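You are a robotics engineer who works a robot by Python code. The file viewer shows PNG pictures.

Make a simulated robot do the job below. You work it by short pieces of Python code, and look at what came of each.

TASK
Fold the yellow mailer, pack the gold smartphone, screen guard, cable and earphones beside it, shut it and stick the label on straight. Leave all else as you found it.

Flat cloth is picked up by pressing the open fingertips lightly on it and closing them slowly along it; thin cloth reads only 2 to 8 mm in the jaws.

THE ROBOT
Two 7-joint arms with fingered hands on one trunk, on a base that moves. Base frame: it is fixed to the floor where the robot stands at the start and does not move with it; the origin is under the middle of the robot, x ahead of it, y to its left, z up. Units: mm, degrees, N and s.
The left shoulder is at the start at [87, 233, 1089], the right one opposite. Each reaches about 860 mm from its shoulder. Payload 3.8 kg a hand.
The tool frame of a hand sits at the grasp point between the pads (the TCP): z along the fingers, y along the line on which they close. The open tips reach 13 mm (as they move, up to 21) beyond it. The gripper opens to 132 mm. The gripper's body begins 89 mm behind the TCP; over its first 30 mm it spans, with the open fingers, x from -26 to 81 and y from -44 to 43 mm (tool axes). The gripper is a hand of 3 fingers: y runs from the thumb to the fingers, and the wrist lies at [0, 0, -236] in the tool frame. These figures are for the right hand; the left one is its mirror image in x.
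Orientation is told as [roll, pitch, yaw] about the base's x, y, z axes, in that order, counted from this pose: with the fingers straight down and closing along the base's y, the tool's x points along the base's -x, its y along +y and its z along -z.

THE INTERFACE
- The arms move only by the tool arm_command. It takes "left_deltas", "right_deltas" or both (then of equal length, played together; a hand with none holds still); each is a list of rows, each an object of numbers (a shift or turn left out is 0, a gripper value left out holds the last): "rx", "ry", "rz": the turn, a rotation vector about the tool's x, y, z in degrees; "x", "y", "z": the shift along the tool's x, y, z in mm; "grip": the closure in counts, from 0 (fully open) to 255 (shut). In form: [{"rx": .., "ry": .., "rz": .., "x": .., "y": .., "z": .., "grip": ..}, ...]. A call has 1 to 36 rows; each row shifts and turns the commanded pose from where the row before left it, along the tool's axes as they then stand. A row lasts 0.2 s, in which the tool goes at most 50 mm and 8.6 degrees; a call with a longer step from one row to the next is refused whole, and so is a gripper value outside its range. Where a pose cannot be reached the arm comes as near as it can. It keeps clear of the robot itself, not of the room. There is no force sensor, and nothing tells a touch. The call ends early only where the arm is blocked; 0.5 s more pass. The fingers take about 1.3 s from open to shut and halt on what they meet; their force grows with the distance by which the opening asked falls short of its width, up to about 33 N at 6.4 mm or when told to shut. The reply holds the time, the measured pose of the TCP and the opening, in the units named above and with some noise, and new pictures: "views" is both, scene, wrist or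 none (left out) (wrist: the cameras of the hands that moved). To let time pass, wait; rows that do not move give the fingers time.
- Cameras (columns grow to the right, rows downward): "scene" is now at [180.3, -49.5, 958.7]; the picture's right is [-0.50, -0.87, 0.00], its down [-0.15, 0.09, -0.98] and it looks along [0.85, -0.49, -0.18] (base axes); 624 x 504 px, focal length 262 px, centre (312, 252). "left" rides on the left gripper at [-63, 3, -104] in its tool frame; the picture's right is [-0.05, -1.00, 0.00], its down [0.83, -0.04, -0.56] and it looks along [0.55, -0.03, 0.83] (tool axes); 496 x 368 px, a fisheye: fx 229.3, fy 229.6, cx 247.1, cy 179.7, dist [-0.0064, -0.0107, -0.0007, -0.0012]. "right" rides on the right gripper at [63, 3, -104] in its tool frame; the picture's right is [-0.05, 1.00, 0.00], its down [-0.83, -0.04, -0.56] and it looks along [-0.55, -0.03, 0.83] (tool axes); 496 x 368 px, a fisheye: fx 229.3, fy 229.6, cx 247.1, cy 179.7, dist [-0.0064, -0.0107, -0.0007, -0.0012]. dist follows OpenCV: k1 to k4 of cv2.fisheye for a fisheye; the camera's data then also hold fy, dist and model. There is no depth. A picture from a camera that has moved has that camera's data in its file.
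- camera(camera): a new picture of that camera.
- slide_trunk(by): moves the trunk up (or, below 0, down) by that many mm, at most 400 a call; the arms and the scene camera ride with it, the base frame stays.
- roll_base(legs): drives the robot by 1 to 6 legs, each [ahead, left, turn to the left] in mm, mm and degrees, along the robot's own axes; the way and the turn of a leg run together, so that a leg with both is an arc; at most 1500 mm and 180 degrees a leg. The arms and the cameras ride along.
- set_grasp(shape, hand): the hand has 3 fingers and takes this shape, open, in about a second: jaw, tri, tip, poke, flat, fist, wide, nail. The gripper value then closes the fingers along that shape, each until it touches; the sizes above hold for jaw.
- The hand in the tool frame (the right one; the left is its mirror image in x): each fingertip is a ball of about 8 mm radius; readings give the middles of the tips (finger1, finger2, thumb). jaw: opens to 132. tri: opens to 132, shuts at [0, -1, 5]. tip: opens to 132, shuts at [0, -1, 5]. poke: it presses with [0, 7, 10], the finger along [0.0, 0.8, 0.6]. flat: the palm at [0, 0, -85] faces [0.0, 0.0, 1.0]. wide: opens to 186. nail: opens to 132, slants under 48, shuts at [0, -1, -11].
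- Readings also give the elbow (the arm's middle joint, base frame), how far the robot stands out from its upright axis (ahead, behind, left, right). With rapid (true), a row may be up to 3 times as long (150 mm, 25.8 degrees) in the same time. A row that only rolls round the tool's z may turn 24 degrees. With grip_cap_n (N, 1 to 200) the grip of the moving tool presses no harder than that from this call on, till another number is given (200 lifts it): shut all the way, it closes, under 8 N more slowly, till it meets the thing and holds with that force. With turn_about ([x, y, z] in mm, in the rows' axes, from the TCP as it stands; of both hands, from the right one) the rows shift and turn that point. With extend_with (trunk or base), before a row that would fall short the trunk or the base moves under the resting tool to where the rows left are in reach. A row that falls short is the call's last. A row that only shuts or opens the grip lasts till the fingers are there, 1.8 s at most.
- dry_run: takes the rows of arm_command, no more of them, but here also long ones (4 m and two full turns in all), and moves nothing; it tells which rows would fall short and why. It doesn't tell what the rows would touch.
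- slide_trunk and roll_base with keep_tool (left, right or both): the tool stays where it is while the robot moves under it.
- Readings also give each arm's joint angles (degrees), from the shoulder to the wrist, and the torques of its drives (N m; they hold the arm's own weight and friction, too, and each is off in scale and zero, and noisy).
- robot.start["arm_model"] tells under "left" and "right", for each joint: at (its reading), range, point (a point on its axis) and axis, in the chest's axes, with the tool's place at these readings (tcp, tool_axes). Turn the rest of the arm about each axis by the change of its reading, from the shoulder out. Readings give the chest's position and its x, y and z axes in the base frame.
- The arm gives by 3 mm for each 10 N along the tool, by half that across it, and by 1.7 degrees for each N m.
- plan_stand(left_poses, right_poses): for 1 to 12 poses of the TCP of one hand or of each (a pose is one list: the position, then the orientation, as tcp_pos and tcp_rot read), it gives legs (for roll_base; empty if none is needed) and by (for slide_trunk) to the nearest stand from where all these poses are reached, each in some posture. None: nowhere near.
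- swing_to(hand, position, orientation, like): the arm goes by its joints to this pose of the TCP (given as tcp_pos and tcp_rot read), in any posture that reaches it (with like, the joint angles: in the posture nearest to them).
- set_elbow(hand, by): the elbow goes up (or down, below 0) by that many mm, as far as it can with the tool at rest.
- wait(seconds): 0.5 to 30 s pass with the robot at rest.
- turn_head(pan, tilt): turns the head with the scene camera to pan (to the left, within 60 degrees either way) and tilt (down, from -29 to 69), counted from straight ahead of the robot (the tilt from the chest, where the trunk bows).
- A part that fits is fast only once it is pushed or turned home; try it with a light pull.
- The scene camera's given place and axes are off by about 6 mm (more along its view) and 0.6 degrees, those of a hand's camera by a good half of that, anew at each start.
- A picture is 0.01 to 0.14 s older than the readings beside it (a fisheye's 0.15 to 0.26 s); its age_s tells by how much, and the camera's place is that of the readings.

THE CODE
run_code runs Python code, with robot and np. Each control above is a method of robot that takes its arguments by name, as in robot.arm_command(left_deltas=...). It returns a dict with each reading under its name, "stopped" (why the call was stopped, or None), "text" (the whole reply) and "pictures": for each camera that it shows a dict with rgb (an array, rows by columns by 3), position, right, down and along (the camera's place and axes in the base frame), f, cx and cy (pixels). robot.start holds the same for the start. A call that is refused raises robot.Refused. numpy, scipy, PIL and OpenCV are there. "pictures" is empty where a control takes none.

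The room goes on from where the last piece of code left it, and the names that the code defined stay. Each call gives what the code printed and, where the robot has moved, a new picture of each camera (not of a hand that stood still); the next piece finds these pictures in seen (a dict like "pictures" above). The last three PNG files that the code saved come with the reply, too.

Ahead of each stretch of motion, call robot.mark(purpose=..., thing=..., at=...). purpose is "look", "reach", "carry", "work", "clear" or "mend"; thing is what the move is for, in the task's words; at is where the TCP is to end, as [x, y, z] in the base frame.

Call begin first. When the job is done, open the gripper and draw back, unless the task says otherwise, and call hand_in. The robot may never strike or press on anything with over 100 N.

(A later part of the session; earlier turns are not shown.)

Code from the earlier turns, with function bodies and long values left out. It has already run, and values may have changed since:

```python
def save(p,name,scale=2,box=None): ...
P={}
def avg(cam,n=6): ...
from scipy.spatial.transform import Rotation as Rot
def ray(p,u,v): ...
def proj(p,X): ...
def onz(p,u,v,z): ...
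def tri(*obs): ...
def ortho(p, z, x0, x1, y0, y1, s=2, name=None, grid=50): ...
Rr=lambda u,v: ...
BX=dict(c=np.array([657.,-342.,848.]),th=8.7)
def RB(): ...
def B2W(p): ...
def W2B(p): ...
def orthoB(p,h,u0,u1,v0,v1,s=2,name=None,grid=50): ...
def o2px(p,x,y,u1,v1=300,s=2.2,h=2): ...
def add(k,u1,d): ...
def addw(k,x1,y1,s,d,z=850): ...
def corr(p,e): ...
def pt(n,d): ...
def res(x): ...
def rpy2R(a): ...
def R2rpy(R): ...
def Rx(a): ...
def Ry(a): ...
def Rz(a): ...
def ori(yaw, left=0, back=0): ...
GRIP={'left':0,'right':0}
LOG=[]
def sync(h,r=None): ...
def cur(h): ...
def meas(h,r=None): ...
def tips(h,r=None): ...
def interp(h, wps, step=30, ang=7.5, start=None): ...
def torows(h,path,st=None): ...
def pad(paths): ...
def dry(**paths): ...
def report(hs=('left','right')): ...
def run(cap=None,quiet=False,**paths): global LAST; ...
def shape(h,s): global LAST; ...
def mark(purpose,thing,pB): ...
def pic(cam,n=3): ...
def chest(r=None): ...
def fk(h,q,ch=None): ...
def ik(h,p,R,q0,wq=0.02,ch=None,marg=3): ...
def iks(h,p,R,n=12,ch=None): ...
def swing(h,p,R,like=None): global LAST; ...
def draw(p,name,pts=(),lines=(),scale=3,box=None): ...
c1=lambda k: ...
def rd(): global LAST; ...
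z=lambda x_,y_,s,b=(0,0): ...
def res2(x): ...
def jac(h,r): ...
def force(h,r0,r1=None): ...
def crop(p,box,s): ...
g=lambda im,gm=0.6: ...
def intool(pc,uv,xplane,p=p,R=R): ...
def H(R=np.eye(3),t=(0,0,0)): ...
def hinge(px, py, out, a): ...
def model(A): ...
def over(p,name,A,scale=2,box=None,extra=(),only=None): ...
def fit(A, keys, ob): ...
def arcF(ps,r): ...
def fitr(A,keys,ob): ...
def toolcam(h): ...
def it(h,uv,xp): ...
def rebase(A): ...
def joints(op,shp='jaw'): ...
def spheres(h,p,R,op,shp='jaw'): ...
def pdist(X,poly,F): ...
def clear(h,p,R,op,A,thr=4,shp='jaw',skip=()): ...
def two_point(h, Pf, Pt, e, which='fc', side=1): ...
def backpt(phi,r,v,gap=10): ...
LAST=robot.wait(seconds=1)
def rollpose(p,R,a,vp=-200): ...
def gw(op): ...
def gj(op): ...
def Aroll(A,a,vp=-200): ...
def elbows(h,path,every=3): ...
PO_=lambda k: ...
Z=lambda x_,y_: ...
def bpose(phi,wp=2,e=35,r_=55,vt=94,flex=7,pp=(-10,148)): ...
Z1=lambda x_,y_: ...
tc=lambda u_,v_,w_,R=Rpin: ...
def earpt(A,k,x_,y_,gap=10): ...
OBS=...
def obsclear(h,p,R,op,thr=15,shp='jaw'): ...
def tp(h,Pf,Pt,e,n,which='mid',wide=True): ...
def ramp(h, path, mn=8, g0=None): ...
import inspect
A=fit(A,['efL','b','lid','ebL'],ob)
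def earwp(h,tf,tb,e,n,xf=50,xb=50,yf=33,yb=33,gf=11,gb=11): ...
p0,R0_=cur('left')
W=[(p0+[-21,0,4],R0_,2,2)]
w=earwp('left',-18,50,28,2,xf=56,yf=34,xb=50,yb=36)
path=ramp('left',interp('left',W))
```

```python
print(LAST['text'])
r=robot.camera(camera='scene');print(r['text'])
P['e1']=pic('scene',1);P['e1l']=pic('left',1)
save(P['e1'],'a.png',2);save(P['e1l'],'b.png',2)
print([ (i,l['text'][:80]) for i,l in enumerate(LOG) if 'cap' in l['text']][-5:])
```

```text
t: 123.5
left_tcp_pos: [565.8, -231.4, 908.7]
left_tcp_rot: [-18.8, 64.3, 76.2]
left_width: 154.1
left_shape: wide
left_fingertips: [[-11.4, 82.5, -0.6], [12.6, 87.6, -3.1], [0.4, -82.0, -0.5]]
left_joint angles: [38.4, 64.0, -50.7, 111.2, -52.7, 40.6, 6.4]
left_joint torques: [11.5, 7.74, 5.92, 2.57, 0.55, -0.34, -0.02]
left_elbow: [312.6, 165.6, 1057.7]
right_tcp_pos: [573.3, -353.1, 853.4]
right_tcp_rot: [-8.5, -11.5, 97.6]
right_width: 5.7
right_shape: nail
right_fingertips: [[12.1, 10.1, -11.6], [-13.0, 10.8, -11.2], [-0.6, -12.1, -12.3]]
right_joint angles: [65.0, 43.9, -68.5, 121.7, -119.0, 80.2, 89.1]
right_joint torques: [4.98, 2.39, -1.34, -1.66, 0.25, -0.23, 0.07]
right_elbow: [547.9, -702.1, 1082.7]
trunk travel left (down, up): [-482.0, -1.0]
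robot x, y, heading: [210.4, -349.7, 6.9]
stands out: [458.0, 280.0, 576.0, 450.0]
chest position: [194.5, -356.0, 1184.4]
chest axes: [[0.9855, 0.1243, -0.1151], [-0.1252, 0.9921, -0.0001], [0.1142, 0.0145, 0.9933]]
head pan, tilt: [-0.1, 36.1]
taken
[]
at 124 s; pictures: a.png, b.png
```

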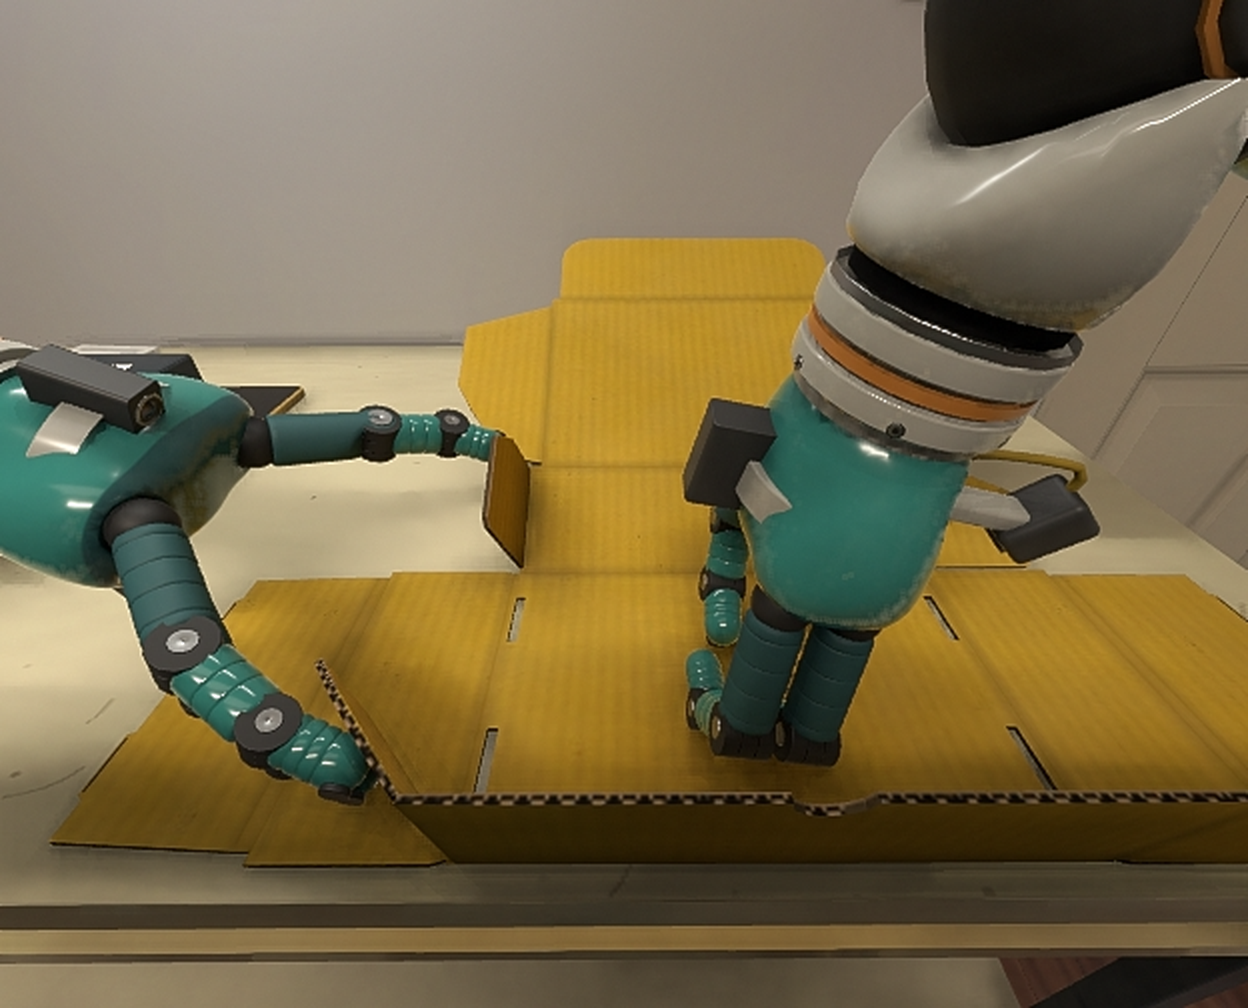

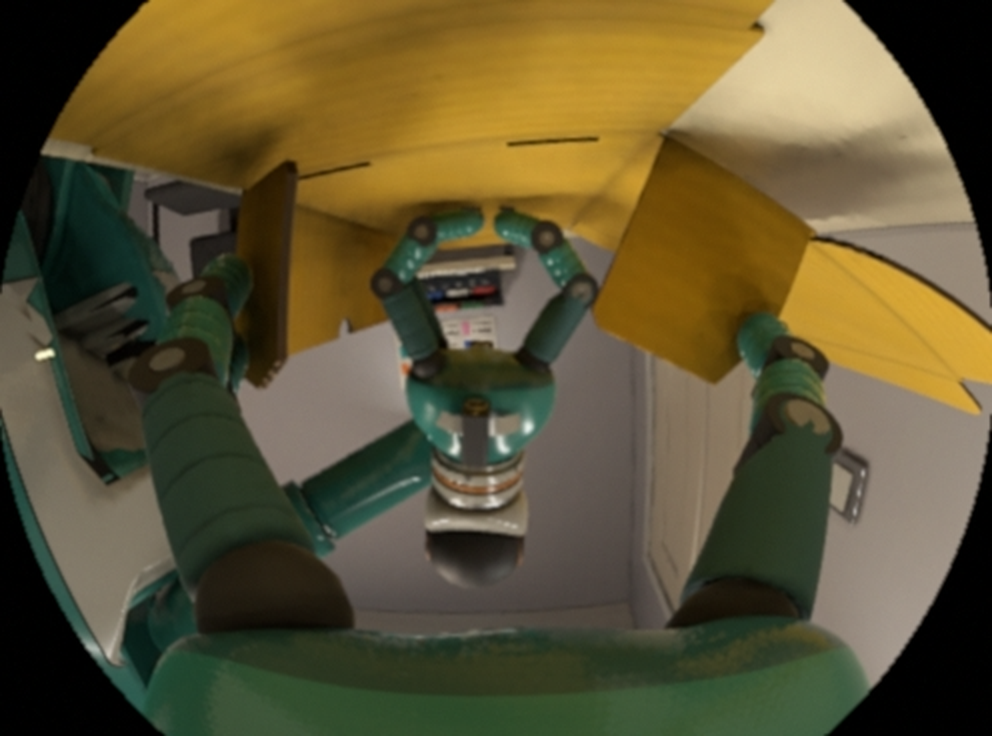

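```python
p,R=cur('left')
r=run(left=[(p,R,gw(92))]*3,cap=200)
```

```text
left at [ 17.1 133.5  59.6] err [-1.1  0.4  1.6] rot [ 0.1 -0.5  0. ] w 153.1 q [ 38  64 -51 111 -53  40   6] 
   tips [[-60.9, 143.7, 36.8], [-68.7, 138.2, 59.5], [95.7, 127.7, 70.6]]
at 125 s; pictures: scene
```

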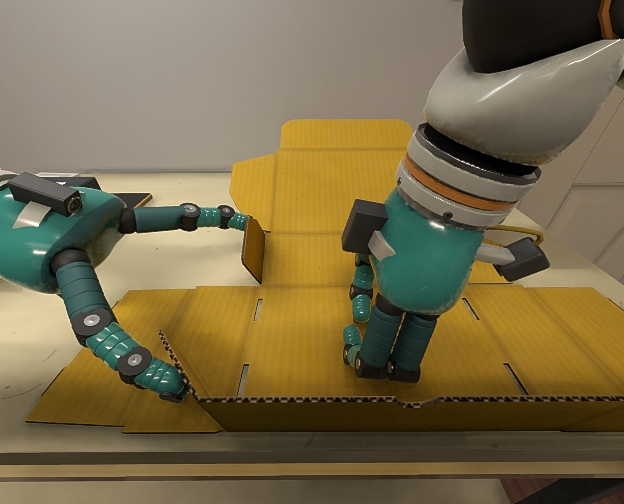

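```python
S=P['e1'];L=P['e1l']
ob=[(S,'f',(69.7,-113.3),np.array([396,800])/2),(S,'efL',(67.5,51),np.array([320,662])/2),(L,'efL',(67.5,3.5),np.array([293,163])/2),(L,'efL',(67.5,51),np.array([283,357])/2),
(S,'lid',(140,105.5),np.array([551,299])/2),(S,'b',(69.7,113.3),np.array([529,467])/2),(S,'ebL',(67.5,-3.5),np.array([484,522])/2),(L,'ebL',(67.5,-3.5),np.array([594,320])/2),(L,'ebL',(67.5,-51),np.array([714,383])/2)]
A1=fit(dict(A,efL=50,ebL=80),['f','efL','b','ebL'],ob)
A.update(f=70,b=33,efL=A1['efL']*.5,ebL=A1['ebL']*.52)
print(model(A)[0]['efL'].round(0), model(A)[0]['ebL'].round(0))
def fork(h,Pf,dirv,e,n,op=102):
    d=np.array(dirv,float);d/=np.linalg.norm(d);return tp(h,np.array(Pf,float),np.array(Pf)+d*(op+16),e,n)
def show(h,w,B,thr=3,shp='wide'):
    op=(186 if shp=='wide' else 132)*(1-w[2]/255);X=spheres(h,w[0],w[1],op,shp)[1]
    print('TCP',w[0].round(),'fc',X[0].round(),'fb',X[12].round(),'th',X[24].round(),'op',round(op),clear(h,w[0],w[1],op,B,thr,shp),obsclear(h,w[0],w[1],op,15,shp))
W=[fork('left',(-70,192,36),(1,.12,.17),24,3),fork('left',(-70,192,36),(1,.12,.17),24,2),fork('left',(-70,166,38),(1,.27,.15),24,2),fork('left',(-48,152,45),(1,.25,.1),24,2),fork('left',(-39,128,48),(1,.1,.09),24,2),fork('left',(-39,104,48),(1,0,.09),24,2),fork('left',(-44,84,47),(1,0,.08),24,2)]
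for w,(tf,tb) in zip(W,[(27,43),(27,43),(30,43),(56,43),(85,70),(112,110),(137,135)]): show('left',w,dict(A,efL=tf,ebL=tb),8)
```

```text
{'f': 79.6, 'efL': 44.3, 'b': 28.3, 'ebL': 83.9} res [-1.4  0.1 -4.7  0.4  1.8 -1.7  0.2 -0.2  1.6  3.1  0.3  0.2 -2.2 -1.  -4.2 -0.4 -1.1 -2.5]
[[-73. 113.   5.]
 [-49. 176.  14.]
 [-65. 176.  59.]
 [-79. 152.  68.]
 [-95. 113.  66.]
 [-73. 113.   5.]] [[ 74. 113.   4.]
 [ 49. 162.  43.]
 [ 89. 162.  69.]
 [110. 144.  62.]
 [129. 113.  39.]
 [ 74. 113.   4.]]
TCP [-13. 203.  48.] fc [-69. 197.  25.] fb [-71. 187.  47.] th [ 46. 206.  56.] op 102 {} {}
TCP [-13. 203.  48.] fc [-69. 197.  25.] fb [-71. 187.  47.] th [ 46. 206.  56.] op 102 {} {}
TCP [-15. 186.  48.] fc [-70. 171.  27.] fb [-70. 161.  49.] th [ 43. 197.  55.] op 102 {'fbtip:efL': -1, 'fbL0:efL': 3} {}
TCP [  8. 171.  53.] fc [-48. 157.  34.] fb [-48. 147.  56.] th [ 66. 181.  56.] op 102 {'fctip:efL': 8, 'fbtip:efL': -5, 'fbL0:efL': 1} {}
TCP [ 19. 138.  55.] fc [-39. 133.  37.] fb [-40. 123.  59.] th [ 78. 140.  59.] op 102 {'fctip:efL': 6, 'fbtip:efL': -5, 'fbL0:efL': 1, 'thtip:ebL': 0, 'thL0:ebL': 4} {}
TCP [ 20. 109.  55.] fc [-38. 109.  37.] fb [-40.  99.  59.] th [ 79. 104.  59.] op 102 {'fctip:efL': 2, 'fcL0:efL': 7, 'fbtip:efL': -5, 'fbL0:efL': 0, 'thtip:ebL': -4, 'thL0:ebL': 2} {}
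TCP [15. 89. 54.] fc [-43.  89.  36.] fb [-45.  79.  58.] th [74. 84. 56.] op 102 {'fctip:efL': 1, 'fcL0:efL': 5, 'fbtip:efL': -1, 'fbL0:efL': 2, 'thtip:ebL': 1, 'thL0:ebL': 6} {}
at 125 s; pictures: none, as the robot has not moved
```

```python
def fork2(h,Pf,Pt,e,n,op=117):
    Pf=np.array(Pf,float);return fork(h,Pf,np.array(Pt)-Pf,e,n,op)
seq=[((-78,193,38),(55,203,52),3,22,43),((-78,193,38),(55,203,52),1,22,43),((-76,167,38),(55,195,46),2,22,43),((-53,152,42),(76,184,43),2,50,43),((-45,137,44),(86,160,48),2,70,46),((-41,121,46),(90,138,61),1,90,72),((-41,101,46),(90,108,67),2,115,108),((-46,84,45),(87,85,61),2,137,135)]
W=[fork2('left',a,b,25,n) for a,b,n,_,_ in seq]
for w,s in zip(W,seq): show('left',w,dict(A,efL=s[3],ebL=s[4]),6)
path=interp('left',W);dry(left=path);elbows('left',path,4)
```

```text
TCP [-13. 202.  47.] fc [-77. 198.  27.] fb [-79. 188.  49.] th [ 54. 203.  52.] op 117 {} {}
TCP [-13. 202.  47.] fc [-77. 198.  27.] fb [-79. 188.  49.] th [ 54. 203.  52.] op 117 {} {}
TCP [-12. 185.  44.] fc [-77. 172.  27.] fb [-76. 162.  49.] th [ 54. 195.  46.] op 117 {'fbtip:efL': -3, 'fbL0:efL': -1, 'fbL1:efL': 4} {}
TCP [ 10. 172.  45.] fc [-54. 157.  31.] fb [-52. 147.  53.] th [ 76. 184.  43.] op 117 {'fbtip:efL': -7, 'fbL0:efL': -3} {}
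TCP [ 20. 153.  48.] fc [-46. 142.  33.] fb [-45. 132.  55.] th [ 86. 160.  48.] op 117 {'fctip:efL': 5, 'fbtip:efL': -7, 'fbL0:efL': -2, 'thtip:ebL': 2, 'thL0:ebL': 4} {}
TCP [ 24. 134.  56.] fc [-41. 126.  35.] fb [-42. 116.  57.] th [ 90. 138.  61.] op 117 {'fctip:efL': 3, 'fbtip:efL': -8, 'fbL0:efL': -2, 'thtip:ebL': 1, 'thL0:ebL': 6} {}
TCP [ 24. 109.  59.] fc [-40. 106.  35.] fb [-43.  96.  57.] th [ 90. 108.  67.] op 117 {'fctip:efL': 1, 'fbtip:efL': -6, 'fbL0:efL': -1, 'thtip:ebL': -1, 'thL0:ebL': 5} {}
TCP [20. 89. 55.] fc [-45.  89.  34.] fb [-47.  79.  56.] th [86. 85. 61.] op 117 {'fctip:efL': 0, 'fcL0:efL': 4, 'fbtip:efL': -3, 'fbL0:efL': 1, 'thtip:ebL': -1, 'thL0:ebL': 5} {}
every row is in reach
left fingertips at the last pose, as now bent (base frame): [[496.0, -282.0, 884.0], [489.0, -289.0, 906.0], [654.0, -264.0, 914.0]]
0 [ 34  68 -49 114 -51  39   5] 0.0 elbow [-206.  575.  222.] wrist [  1. 372. 152.]
4 [ 23  76 -46 121 -48  29   4] 0.0 elbow [-253.  600.  246.] wrist [-51. 405. 145.]
8 [ 34  72 -54 119 -53  23  17] 0.0 elbow [-216.  587.  242.] wrist [-31. 372. 146.]
12 [ 44  65 -60 117 -62  25  18] 0.0 elbow [-170.  559.  231.] wrist [ -3. 321. 158.]
14 [ 46  62 -61 115 -61  27  20] 0.0 elbow [-155.  546.  223.] wrist [  6. 303. 155.]
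at 125 s; pictures: scene
```

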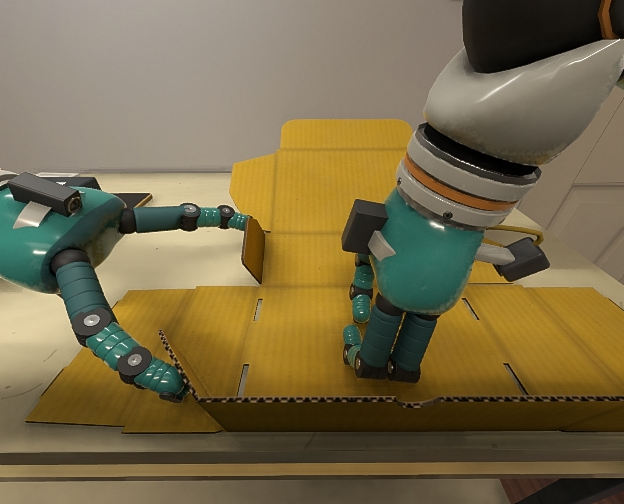

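```python
mark('mend','left ears of the yellow mailer',W[0][0])
r=run(left=interp('left',W[:2]))
P['e2']=pic('scene',2);P['e2l']=pic('left',2)
over(P['e2'],'a.png',A,2);over(P['e2l'],'b.png',A,2,only=['base','efL','ebL'])
```

```text
left at [-12.  202.7  47.8] err [0.6 0.2 0.7] rot [ 0.3 -0.4  0.1] w 113.5 q [ 23  75 -43 118 -47  35   1] 
   tips [[-75.5, 199.2, 27.4], [-77.0, 188.1, 49.2], [54.8, 203.1, 53.2]]
at 127 s; pictures: scene, left, a.png, b.png
```

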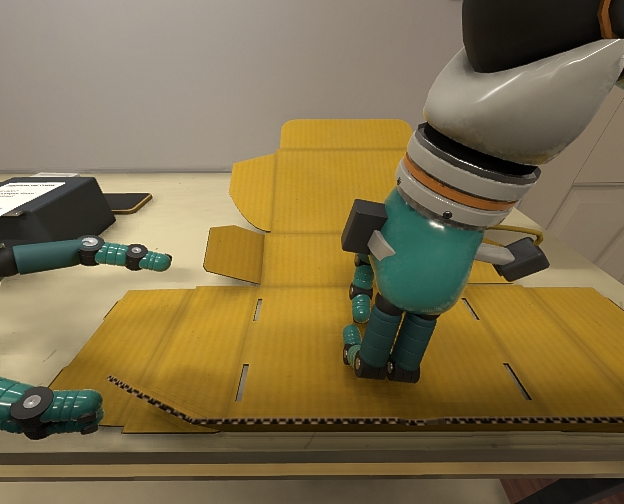

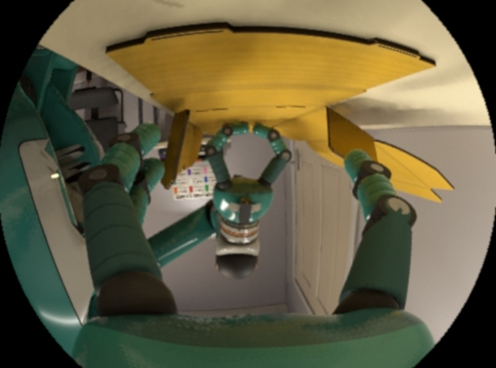

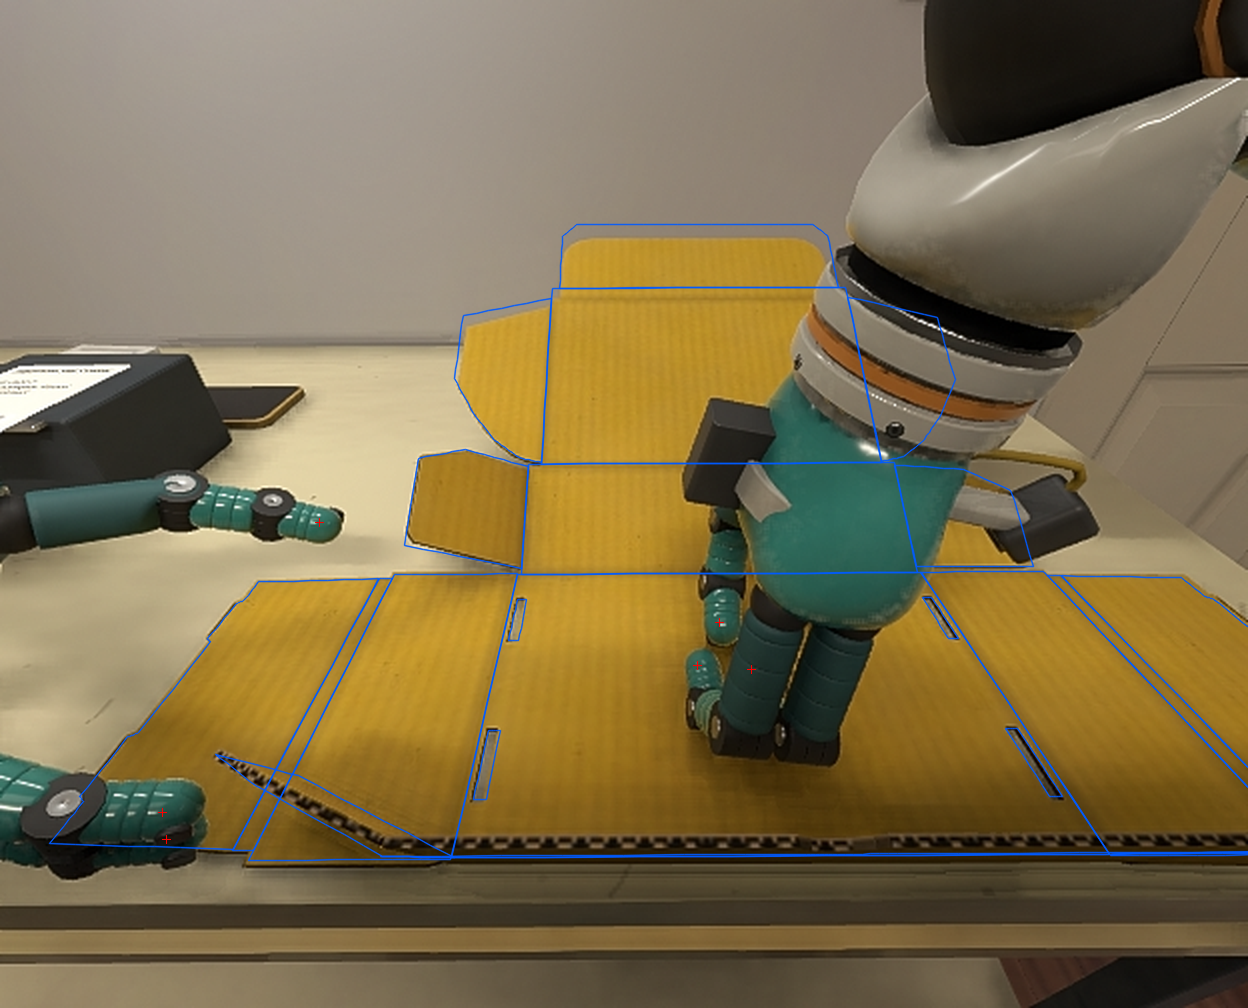

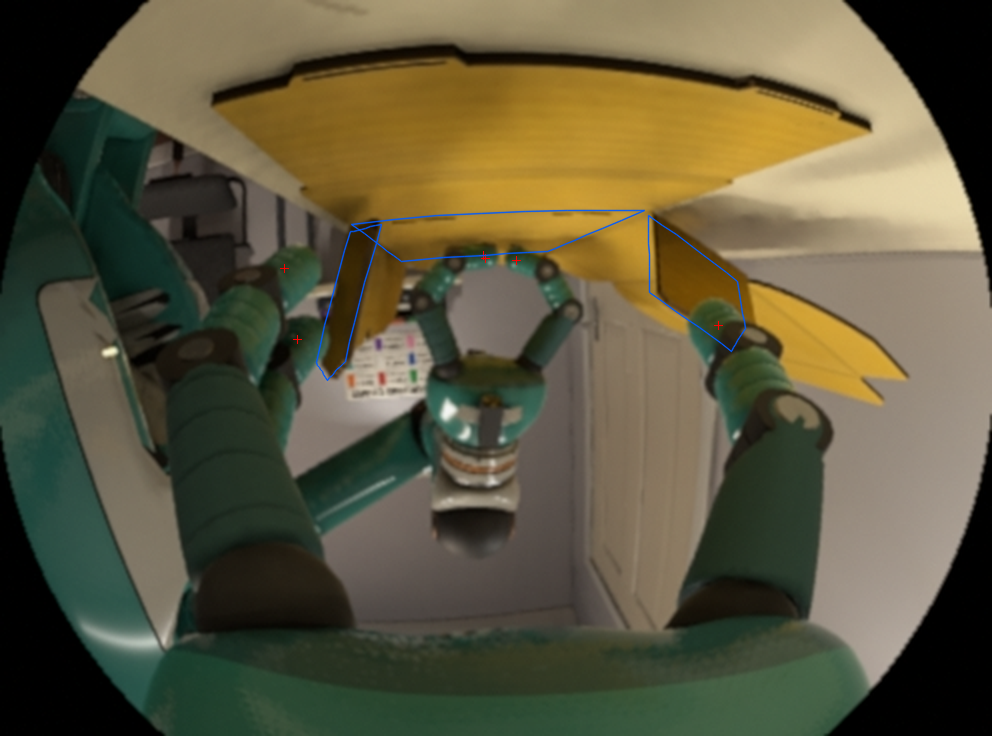

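```python
A.update(f=73,b=30)
W2=[(w[0]+[d,0,0],w[1],GRIP['left'],w[3]) for w,d in zip(W[2:],[0,2,3,4,4,3])]
mark('work','left ears of the yellow mailer',W2[-1][0])
r=run(left=interp('left',W2))
P['e3']=pic('scene',2);P['e3l']=pic('left',2)
B=dict(A,efL=137,ebL=135)
over(P['e3'],'a.png',B,2);over(P['e3l'],'b.png',B,2,only=['base','efL','ebL'])
```

```text
left at [22.9 89.5 55.9] err [0.1 0.5 0.8] rot [ 0.2 -0.3  0.2] w 115.5 q [ 46  62 -61 115 -62  28  20] 
   tips [[-41.7, 89.2, 34.6], [-42.9, 79.2, 56.4], [90.1, 86.7, 63.0]]
at 129 s; pictures: scene, left, a.png, b.png
```

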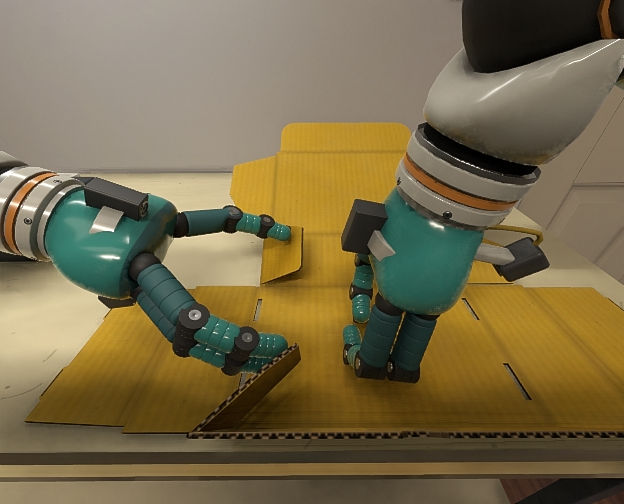

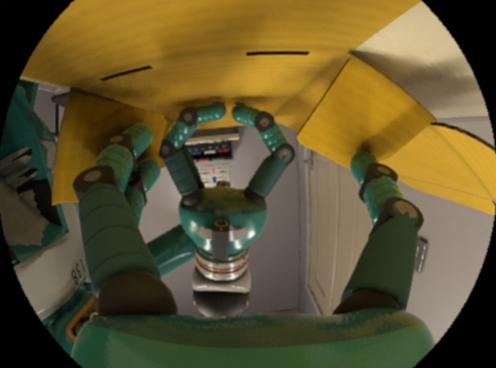

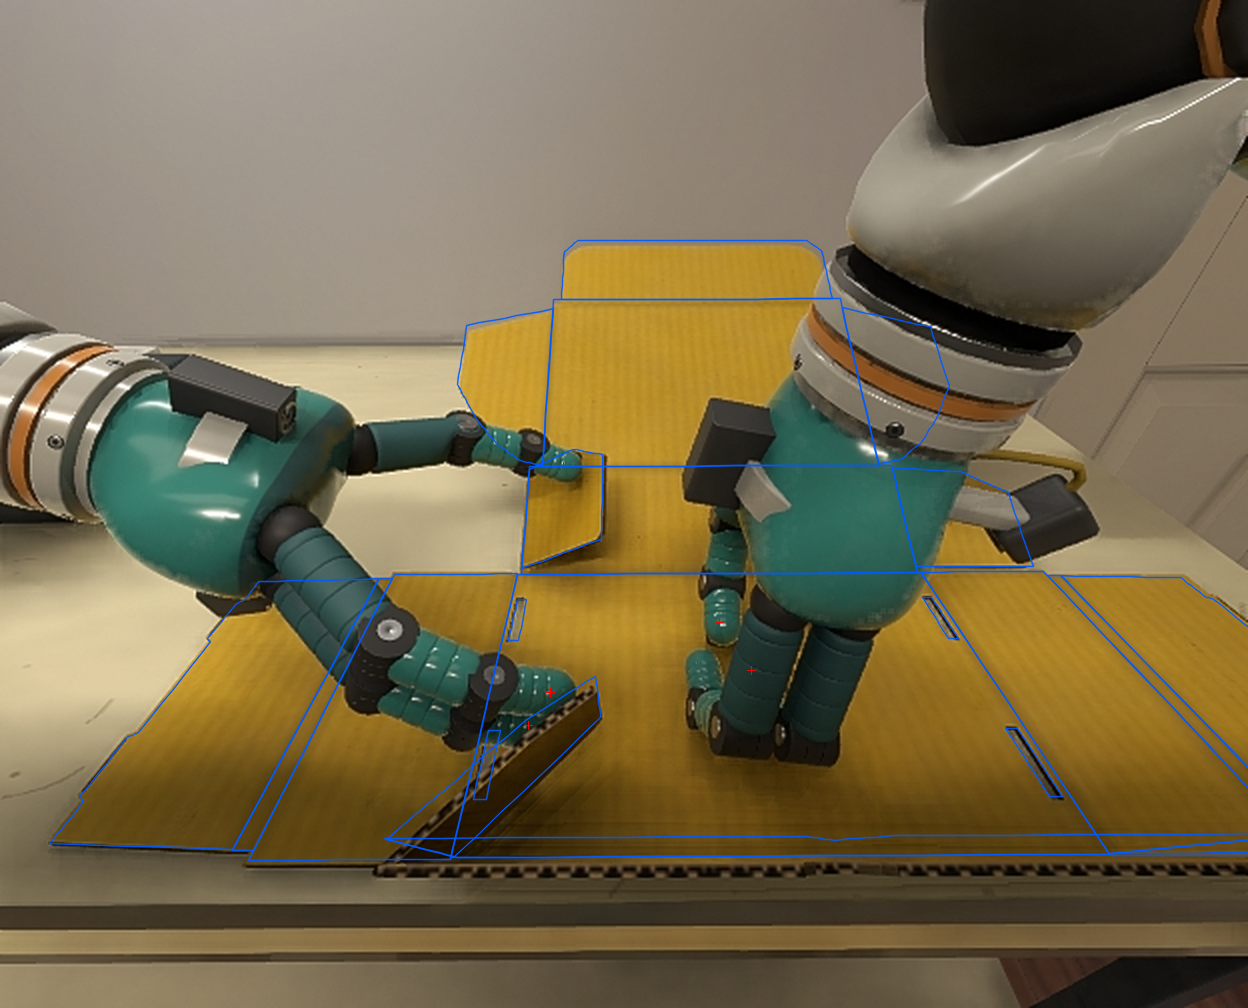

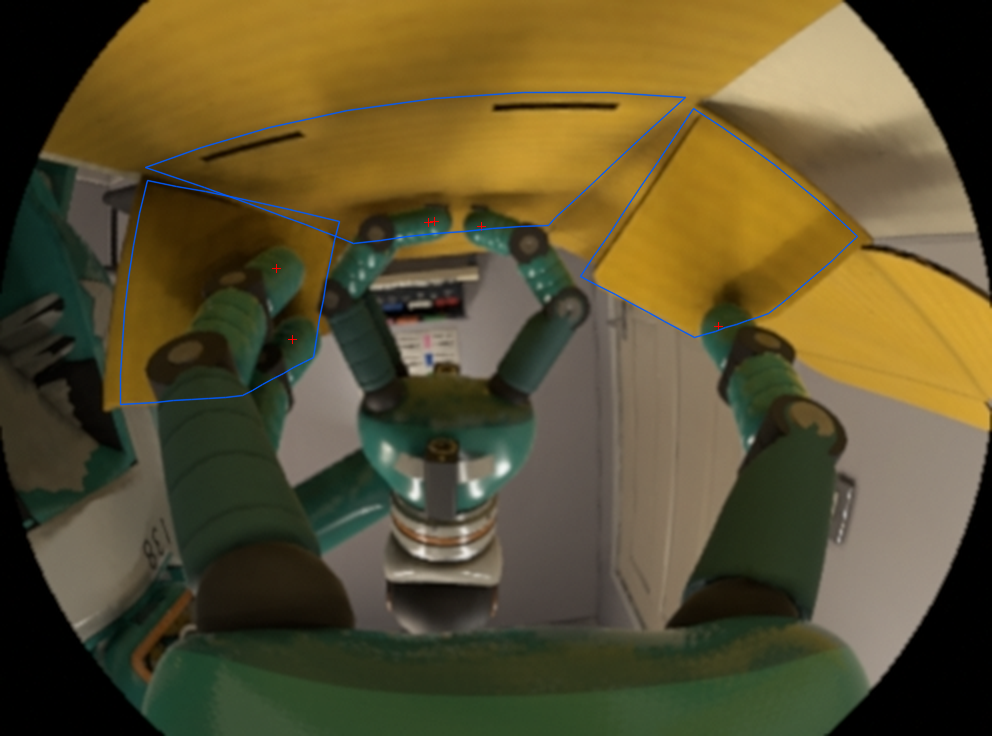

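```python
S=P['e2']
for px in [(1030,425),(1100,480),(1170,533),(1240,585)]:
    print(W2B(onz(S,np.array(px)/2,849.3)).round(1))
def handdist(pl,Rl,opl,sl,pr,Rr,opr,sr):
    nl,Xl,rl=spheres('left',np.array(pl,float),Rl,opl,sl);nr,Xr,rr=spheres('right',np.array(pr,float),Rr,opr,sr)
    D=np.linalg.norm(Xl[:,None]-Xr[None],axis=2)-rl[:,None]-rr[None];i,j=np.unravel_index(D.argmin(),D.shape);return round(D.min()),nl[i],nr[j]
B=dict(A,efL=70,ebL=70,f=70)
for v,lean,back in[(50,25,5),(45,28,5),(40,30,5)]:
    R=ori(90,lean,back);p=np.array([0,v,14.])
    print(v,lean,clear('left',p,R,92,B,8,'wide'),handdist(p,R,92,'wide',*meas('right'),5,'nail'));X=spheres('left',p,R,92,'wide')[1];print(X[[0,12,24]].round())
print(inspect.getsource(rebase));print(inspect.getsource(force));print(OBS)
save(S,'a.png',3,(400,150,624,330))
```

```text
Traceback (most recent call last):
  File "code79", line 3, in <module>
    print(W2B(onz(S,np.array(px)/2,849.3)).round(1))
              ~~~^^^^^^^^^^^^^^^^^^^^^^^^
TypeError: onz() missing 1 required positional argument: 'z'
at 129 s; pictures: none, as the robot has not moved
```

```python
for px in [(1030,425),(1100,480),(1170,533),(1240,585)]:
    print(W2B(onz(S,px[0]/2,px[1]/2,849.3)).round(1))
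def handdist(pl,Rl,opl,sl,pr,Rr,opr,sr):
    nl,Xl,rl=spheres('left',np.array(pl,float),Rl,opl,sl);nr,Xr,rr=spheres('right',np.array(pr,float),Rr,opr,sr)
    D=np.linalg.norm(Xl[:,None]-Xr[None],axis=2)-rl[:,None]-rr[None];i,j=np.unravel_index(D.argmin(),D.shape);return round(D.min()),nl[i],nr[j]
B=dict(A,efL=70,ebL=70,f=70)
for v,lean,back in[(50,25,5),(45,28,5),(40,30,5)]:
    R=ori(90,lean,back);p=np.array([0,v,14.])
    print(v,lean,clear('left',p,R,92,B,8,'wide'),handdist(p,R,92,'wide',*meas('right'),5,'nail'));X=spheres('left',p,R,92,'wide')[1];print(X[[0,12,24]].round())
print(OBS)
save(S,'a.png',3,(400,150,624,330))
```

```text
[ 255.  -295.3    0. ]
[ 168.9 -291.7    0. ]
[ 107.9 -290.7    0. ]
[  61.8 -290.8    0. ]
50 25 {'fctip:base': -8, 'fcL0:base': -4, 'fcL1:base': 6, 'fbtip:base': 0, 'fbL0:base': 6, 'thtip:base': 4, 'fcL0:f': 6, 'fcL1:f': 5, 'fctip:table': -8, 'fcL0:table': -2, 'fbtip:table': 2, 'fbL0:table': 8, 'thtip:table': 6} (16, 'block', 'block')
[[-54.  57.   0.]
 [-54.  35.  10.]
 [ 55.  50.  14.]]
45 28 {'fctip:base': -8, 'fcL0:base': -5, 'fcL1:base': 6, 'fbtip:base': 1, 'fbL0:base': 6, 'thtip:base': 4, 'fcL0:f': 6, 'fcL1:f': 5, 'fctip:table': -8, 'fcL0:table': -3, 'fcL1:table': 8, 'fbtip:table': 3, 'thtip:table': 6} (14, 'fbtip', 'fbL1')
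[[-54.  51.  -0.]
 [-54.  30.  11.]
 [ 55.  45.  14.]]
40 30 {'fctip:base': -8, 'fcL0:base': -5, 'fcL1:base': 5, 'fbtip:base': 2, 'fbL0:base': 7, 'thtip:base': 4, 'fcL0:f': 6, 'fcL1:f': 5, 'cam:efL': 6, 'fctip:table': -8, 'fcL0:table': -3, 'fcL1:table': 7, 'fbtip:table': 4, 'thtip:table': 6} (12, 'fbL0', 'fbL1')
[[-54.  46.  -0.]
 [-54.  25.  12.]
 [ 55.  40.  14.]]
{'disp': (array([687.2,  82.4, 886.3]), array([[ 1. , -0.1,  0. ],
       [ 0.1,  1. ,  0. ],
       [ 0. ,  0. ,  1. ]]), array([55., 58., 39.])), 'label': (array([619.8,  73.5, 924.3]), array([[ 1. , -0.1,  0. ],
       [ 0.1,  1. ,  0. ],
       [ 0. ,  0. ,  1. ]]), array([18., 40.,  3.]))}
at 129 s; pictures: a.png
```

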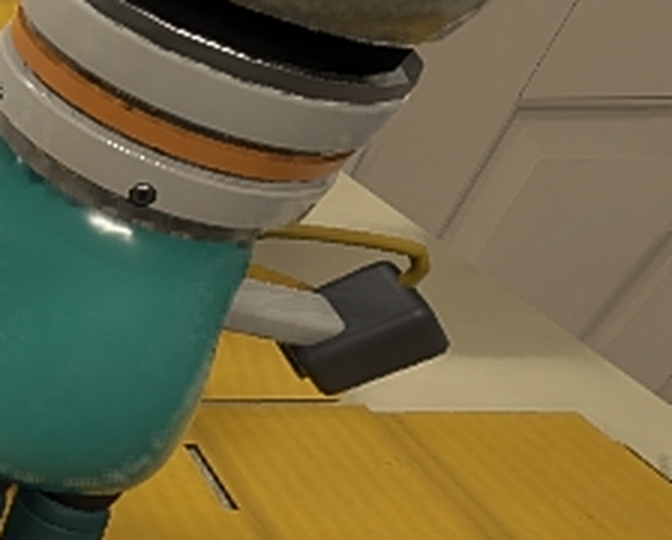

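```python
pl,Rl=cur('left');pr,Rr=cur('right')
d=np.array([0,-56,0.])
mark('carry','yellow mailer, to the table edge',pr+d)
r=run(left=interp('left',[(pl+d,Rl,None,4)]),right=interp('right',[(pr+d,Rr,None,4)]))
P['g1']=pic('scene',2)
B=dict(A,v=-56,efL=137,ebL=135,f=69)
over(P['g1'],'a.png',B,2)
```

```text
left at [24.8 34.9 55.2] err [2.1 1.9 0.1] rot [ 0.2 -0.3  0.1] w 116.6 q [ 56  56 -71 114 -72  20  33] 
   tips [[-39.7, 34.7, 33.9], [-41.5, 24.4, 55.5], [91.5, 31.7, 62.1]]
right at [  8.3 -36.2   5. ] err [ 1.7  7.4 13.6] rot [ 0.  -0.6  0. ] w 5.7 q [  63   54  -68  126 -117   76   85] 
   tips [[-4.4, -50.1, 11.0], [-4.0, -25.5, 17.0], [18.5, -38.5, 18.8]]
at 131 s; pictures: scene, right, left, a.png
```

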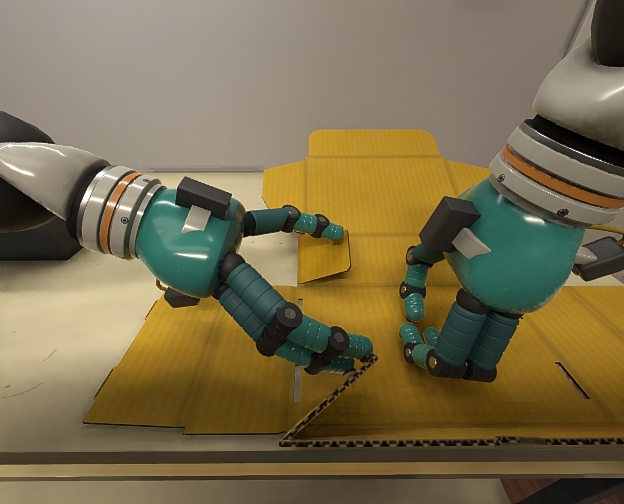

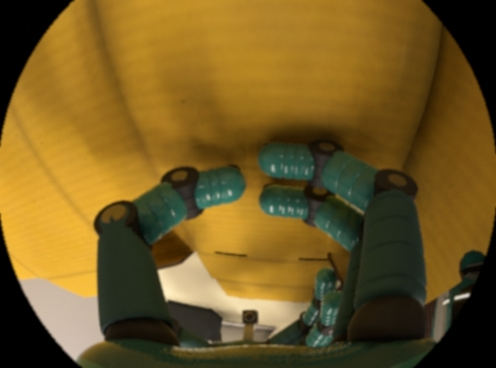

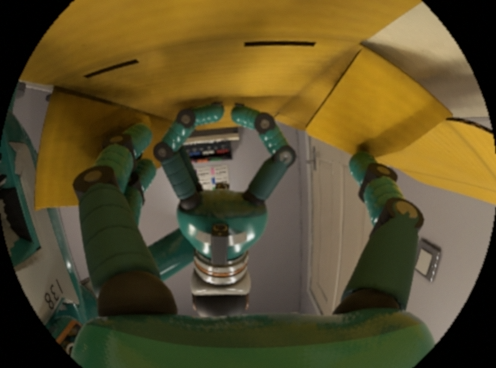

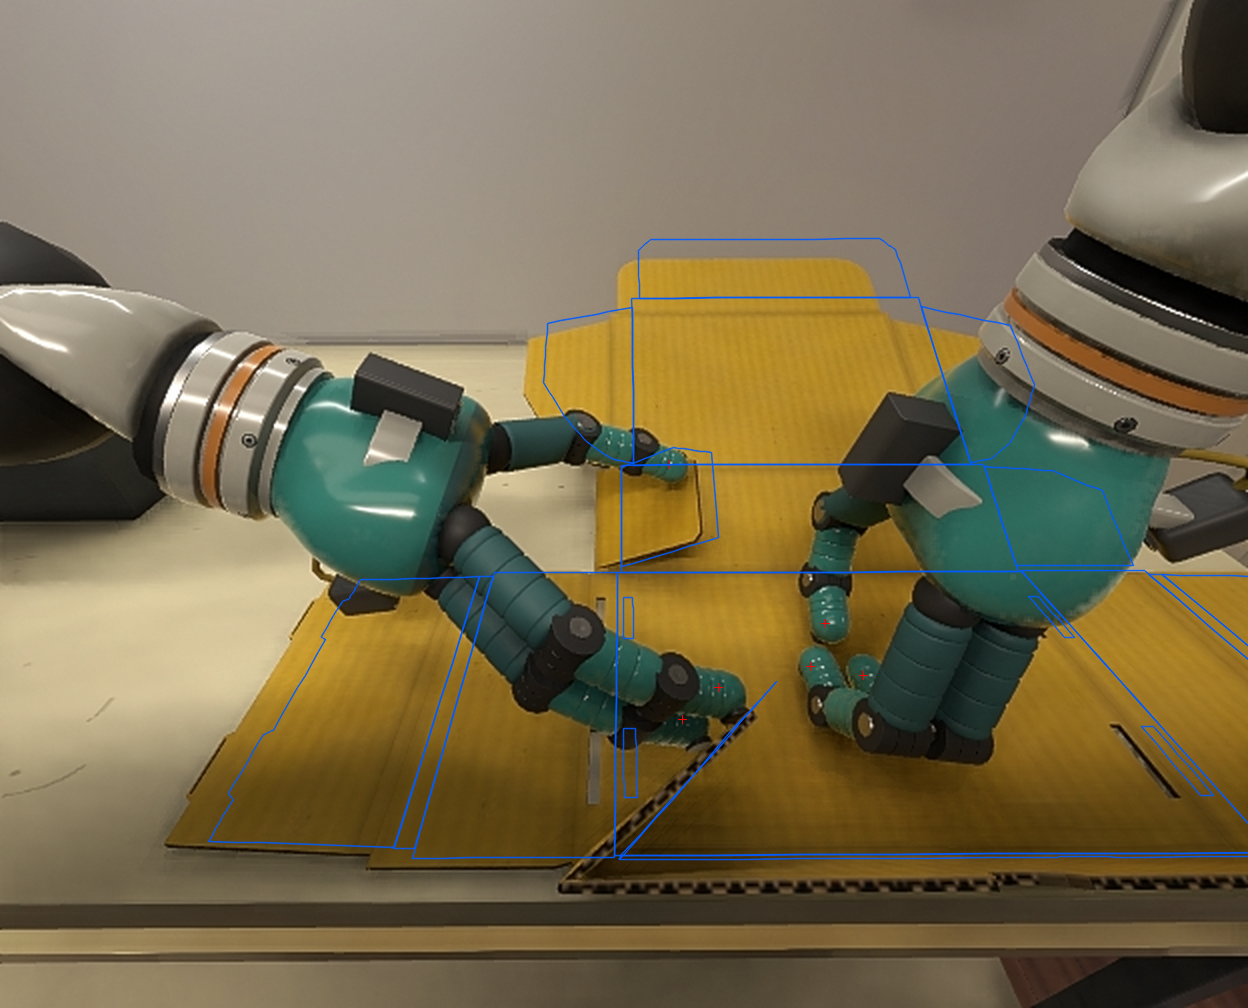

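```python
pl,Rl=cur('left');pr,Rr=cur('right')
mark('carry','yellow mailer, to the table edge',pr+[0,-18,0])
r=run(left=interp('left',[(pl+[0,-15,0],Rl,None,2),(pl+[0,-8,0],Rl,None,1)]),right=interp('right',[(pr+[0,-19,0],Rr,None,2),(pr+[0,-13,0],Rr,None,1)]))
P['g1']=pic('scene',3)
B=dict(A,v=-58,efL=137,ebL=135,f=66,b=27)
over(P['g1'],'a.png',B,2)
```

```text
left at [23.2 26.5 55. ] err [ 0.5  1.5 -0.1] rot [ 0.2 -0.4  0. ] w 116.9 q [ 57  55 -73 114 -74  19  35] 
   tips [[-41.3, 26.5, 33.6], [-43.0, 15.3, 55.6], [91.0, 23.0, 61.6]]
right at [  9.8 -54.5   6.5] err [ 3.1  2.  15.1] rot [-0.5 -0.4  0.1] w 5.6 q [  62   57  -67  127 -116   75   83] 
   tips [[-2.9, -68.4, 12.7], [-2.6, -43.7, 18.4], [20.0, -56.7, 20.3]]
at 132 s; pictures: scene, right, left, a.png
```

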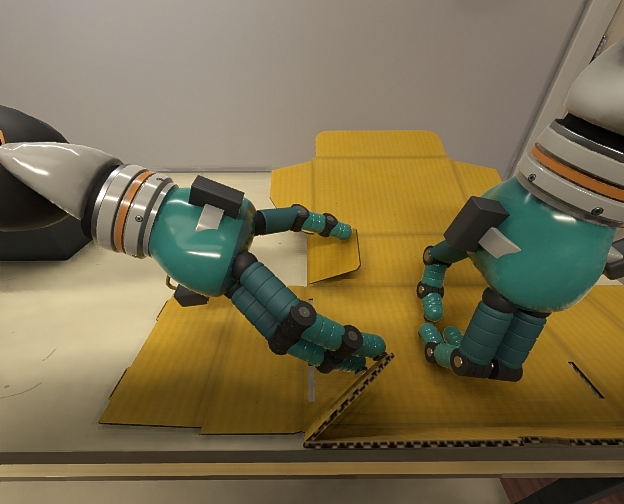

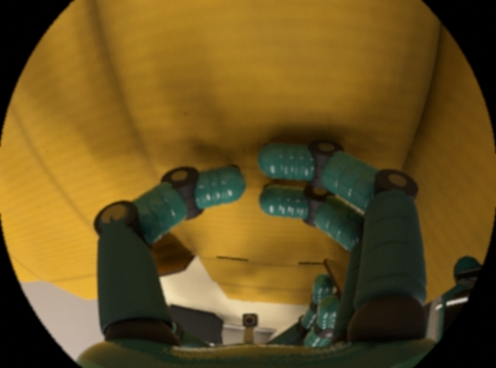

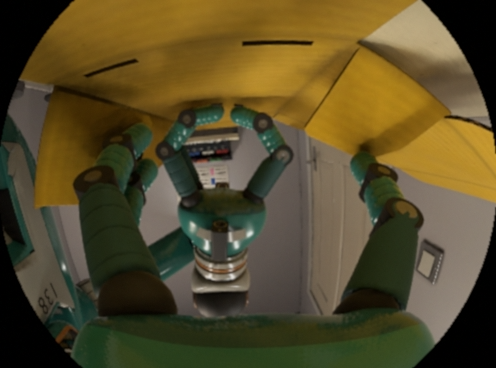

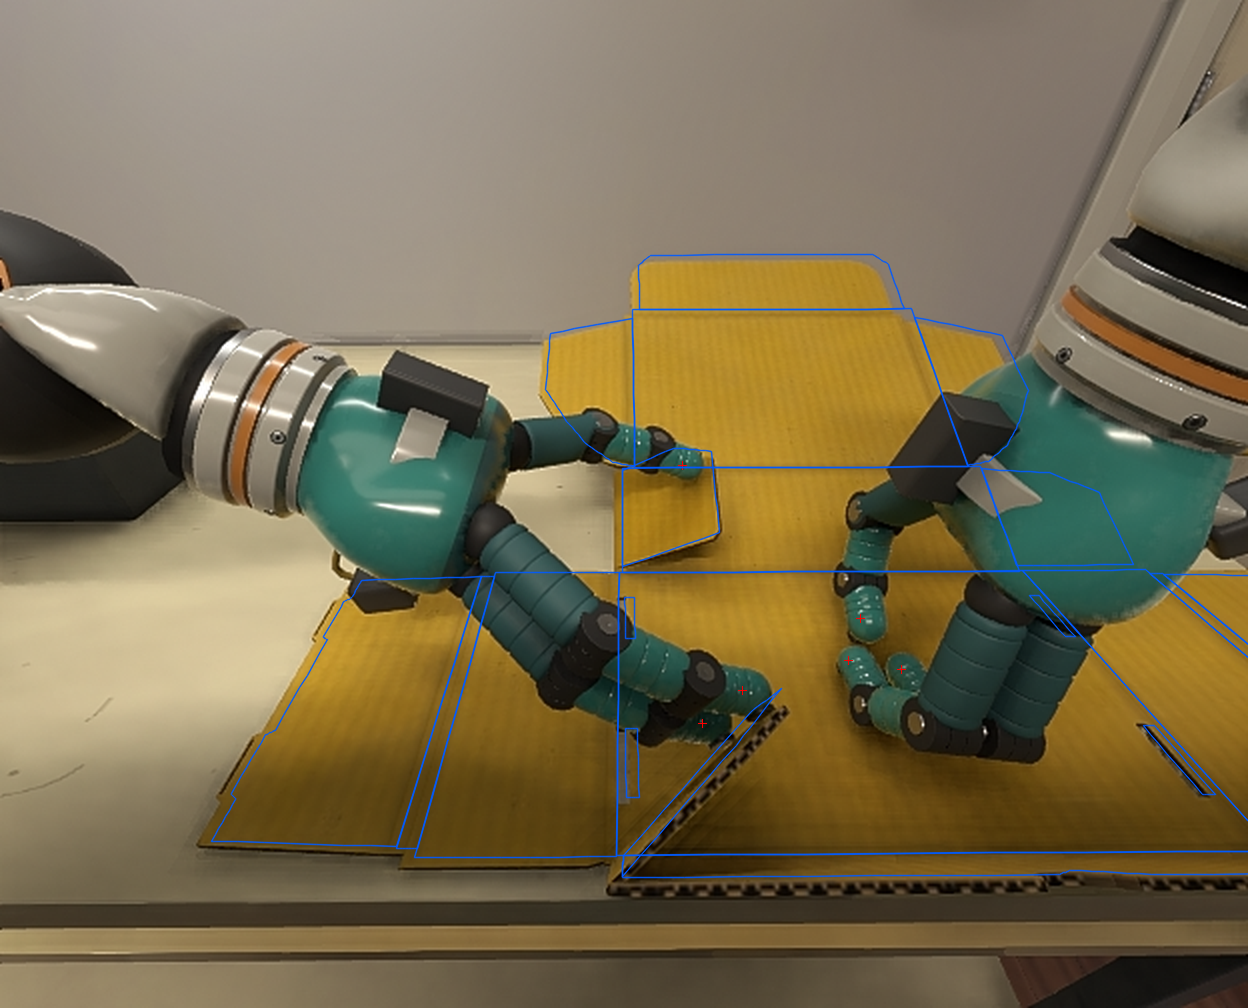

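```python
S=P['g1']
ob=[(S,'base',(-38-14,109.7),np.array([623,802])/2),(S,'base',(-38+14,-109.7),np.array([1143,726])/2),(S,'base',(-38-14,-109.7),np.array([1206,795])/2),(S,'base',(38+14,109.7),np.array([622,598])/2),
(S,'iL',(66.7,66.4),np.array([199,845])/2),(S,'oL',(70.5,72),np.array([401,866])/2)]
print(model(A)[0]['iL'].round())
B=fit(dict(A,v=-55),['u','v','th'],ob)
A.update(u=B['u'],v=B['v'],th=B['th']);A=rebase(A);print(BX)
A.update(efL=70,ebL=70,f=68,b=29)
pl,Rl=cur('left');print(pl,cur('right')[0],meas('right')[0])
for v,e in[(50,64),(45,62),(42,60)]:
    p,R,op,a=two_point('left',(-54,v+9,10),(54,v,10),e,'fc',1)
    print(p.round(1),R[:,2].round(2),round(op),a,clear('left',p,R,op,A,8,'wide'),handdist(p,R,op,'wide',*meas('right'),5,'nail'))
```

```text
[[ 69. 193.   2.]
 [ 66. 260.   2.]
 [ 52. 260.   2.]
 [ 50. 263.   2.]
 [ 26. 263.   2.]
 [ 24. 260.   2.]
 [-24. 260.   2.]
 [-26. 263.   2.]
 [-50. 263.   2.]
 [-52. 260.   2.]
 [-66. 260.   2.]
 [-68. 194.   2.]
 [ 69. 193.   2.]]
{'u': -1.5, 'v': -54.8, 'th': 0.2} res [ 0.4 -0.5 -0.   0.8 -1.6  0.7  0.2  0.5 -0.4  1.1  1.1 -1.3]
{'c': array([ 572.1, -420.7,  849.3]), 'th': np.float64(7.610686349015289)}
[24.5 79.8 55.1] [ 8.2 -1.7 -8.6] [11.3  0.3  6.5]
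[ 0.4 51.3 17.1] [-0.  -0.4 -0.9] 92 -4.75 {'fctip:base': 0, 'fcL0:base': 6, 'thtip:base': 0, 'thL0:base': 5, 'fctip:table': 2, 'fcL0:table': 8, 'thtip:table': 2, 'thL0:table': 7} (23, 'fbtip', 'fbL1')
[ 0.4 46.5 17.2] [-0.  -0.5 -0.9] 92 -4.75 {'fctip:base': 0, 'fcL0:base': 6, 'thtip:base': 0, 'thL0:base': 5, 'fctip:table': 2, 'fcL0:table': 8, 'thtip:table': 2, 'thL0:table': 7} (19, 'fbtip', 'fbL1')
[ 0.4 43.8 17.3] [-0.  -0.5 -0.9] 92 -4.75 {'fctip:base': 0, 'fcL0:base': 5, 'thtip:base': 0, 'thL0:base': 5, 'fctip:table': 2, 'fcL0:table': 7, 'thtip:table': 2, 'thL0:table': 7} (17, 'fbtip', 'fbL1')
at 132 s; pictures: none, as the robot has not moved
```

```python
TAB=dict(front=W2B([566.4,-366.1,849.3])[0]-84.5,right=W2B([566.4,-366.1,849.3])[1]-293)
TC=np.array([566.4,-366.1,849.3]);TR=Rz(7.46)
def tabled(X):
    Y=(B2W(X)-TC)@TR;d=np.stack([-84.5-Y[:,0],-293-Y[:,1],Y[:,2]],1)
    return np.where((d>0).any(1),np.linalg.norm(np.maximum(d,0),axis=1),d.max(1))
def clear(h,p,R,op,A,thr=4,shp='jaw',skip=()):
    nm,X,r=spheres(h,np.array(p,float),R,op,shp);m,F=model(A);out={}
    for k in list(F)+['table']:
        if k in skip: continue
        d=(tabled(X) if k=='table' else pdist(X,m[k],F[k]))-r
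        for i in np.where(d<thr)[0]: out[nm[i]+':'+k]=round(min(out.get(nm[i]+':'+k,99),d[i]))
    return out
print(TAB)
pp,Rp,op,_=two_point('left',(-54,55,10),(54,46,10),62,'fc',1)
def slerp(R1,R2,t): return R1@Rot.from_rotvec(t*Rot.from_matrix(R1.T@R2).as_rotvec()).as_matrix()
g=GRIP['left']
WL=[(np.array([20,118,80.]),slerp(Rl,Rp,.15),g,2),(np.array([12,118,108.]),slerp(Rl,Rp,.4),g,2),(np.array([3,70,95.]),slerp(Rl,Rp,.8),gw(92),2),(pp+[0,4,25],Rp,gw(92),2),(pp+[0,0,2],Rp,gw(92),1),(pp+[0,0,-10],Rp,gw(92),2)]
PL=interp('left',WL)
for w in PL: 
    op=186*(1-w[2]/255);print(w[0].round(),clear('left',w[0],w[1],op,A,5,'wide'),handdist(w[0],w[1],op,'wide',*meas('right'),5,'nail'))
dry(left=PL)
```

```text
{'front': np.float64(-82.87916235917274), 'right': np.float64(-238.16215189209936)}
[22. 99. 68.] {'fcL1:efL': -12, 'fcL2:efL': -1, 'fbL1:efL': 4, 'thL1:ebL': 0, 'thL2:ebL': 5} (68, 'fbtip', 'fbL2')
[ 20. 118.  80.] {'fctip:efL': 2, 'fcL0:efL': -10, 'fcL1:efL': -5, 'thL0:ebL': 4, 'thL1:ebL': 3} (89, 'fbtip', 'fbL2')
[ 16. 118.  94.] {'fctip:efL': 1, 'fcL0:efL': -3, 'fcL1:efL': 4} (87, 'fbtip', 'block')
[ 12. 118. 108.] {} (86, 'fbtip', 'block')
[  8.  94. 102.] {} (61, 'fbtip', 'block')
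[ 3. 70. 95.] {} (45, 'fbtip', 'palm')
[ 2. 61. 69.] {} (30, 'fbtip', 'fbL2')
[ 0. 52. 42.] {} (18, 'fbtip', 'fbL2')
[ 0. 48. 19.] {'fctip:base': 2, 'thtip:base': 2, 'fctip:table': 4, 'thtip:table': 4} (19, 'fbtip', 'fbL1')
[ 0. 48. 13.] {'fctip:base': -4, 'fcL0:base': 2, 'thtip:base': -4, 'thL0:base': 1, 'fctip:table': -2, 'fcL0:table': 4, 'thtip:table': -2, 'thL0:table': 3} (21, 'fbtip', 'fbL1')
[ 0. 48.  7.] {'fctip:base': -8, 'fcL0:base': -4, 'fbtip:base': 1, 'thtip:base': -8, 'thL0:base': -5, 'fctip:table': -8, 'fcL0:table': -2, 'fbtip:table': 3, 'thtip:table': -8, 'thL0:table': -3} (23, 'fbtip', 'fbL1')
every row is in reach
left fingertips at the last pose, as now bent (base frame): [[499.0, -375.0, 850.0], [503.0, -396.0, 860.0], [634.0, -365.0, 849.0]]
at 132 s; pictures: scene
```

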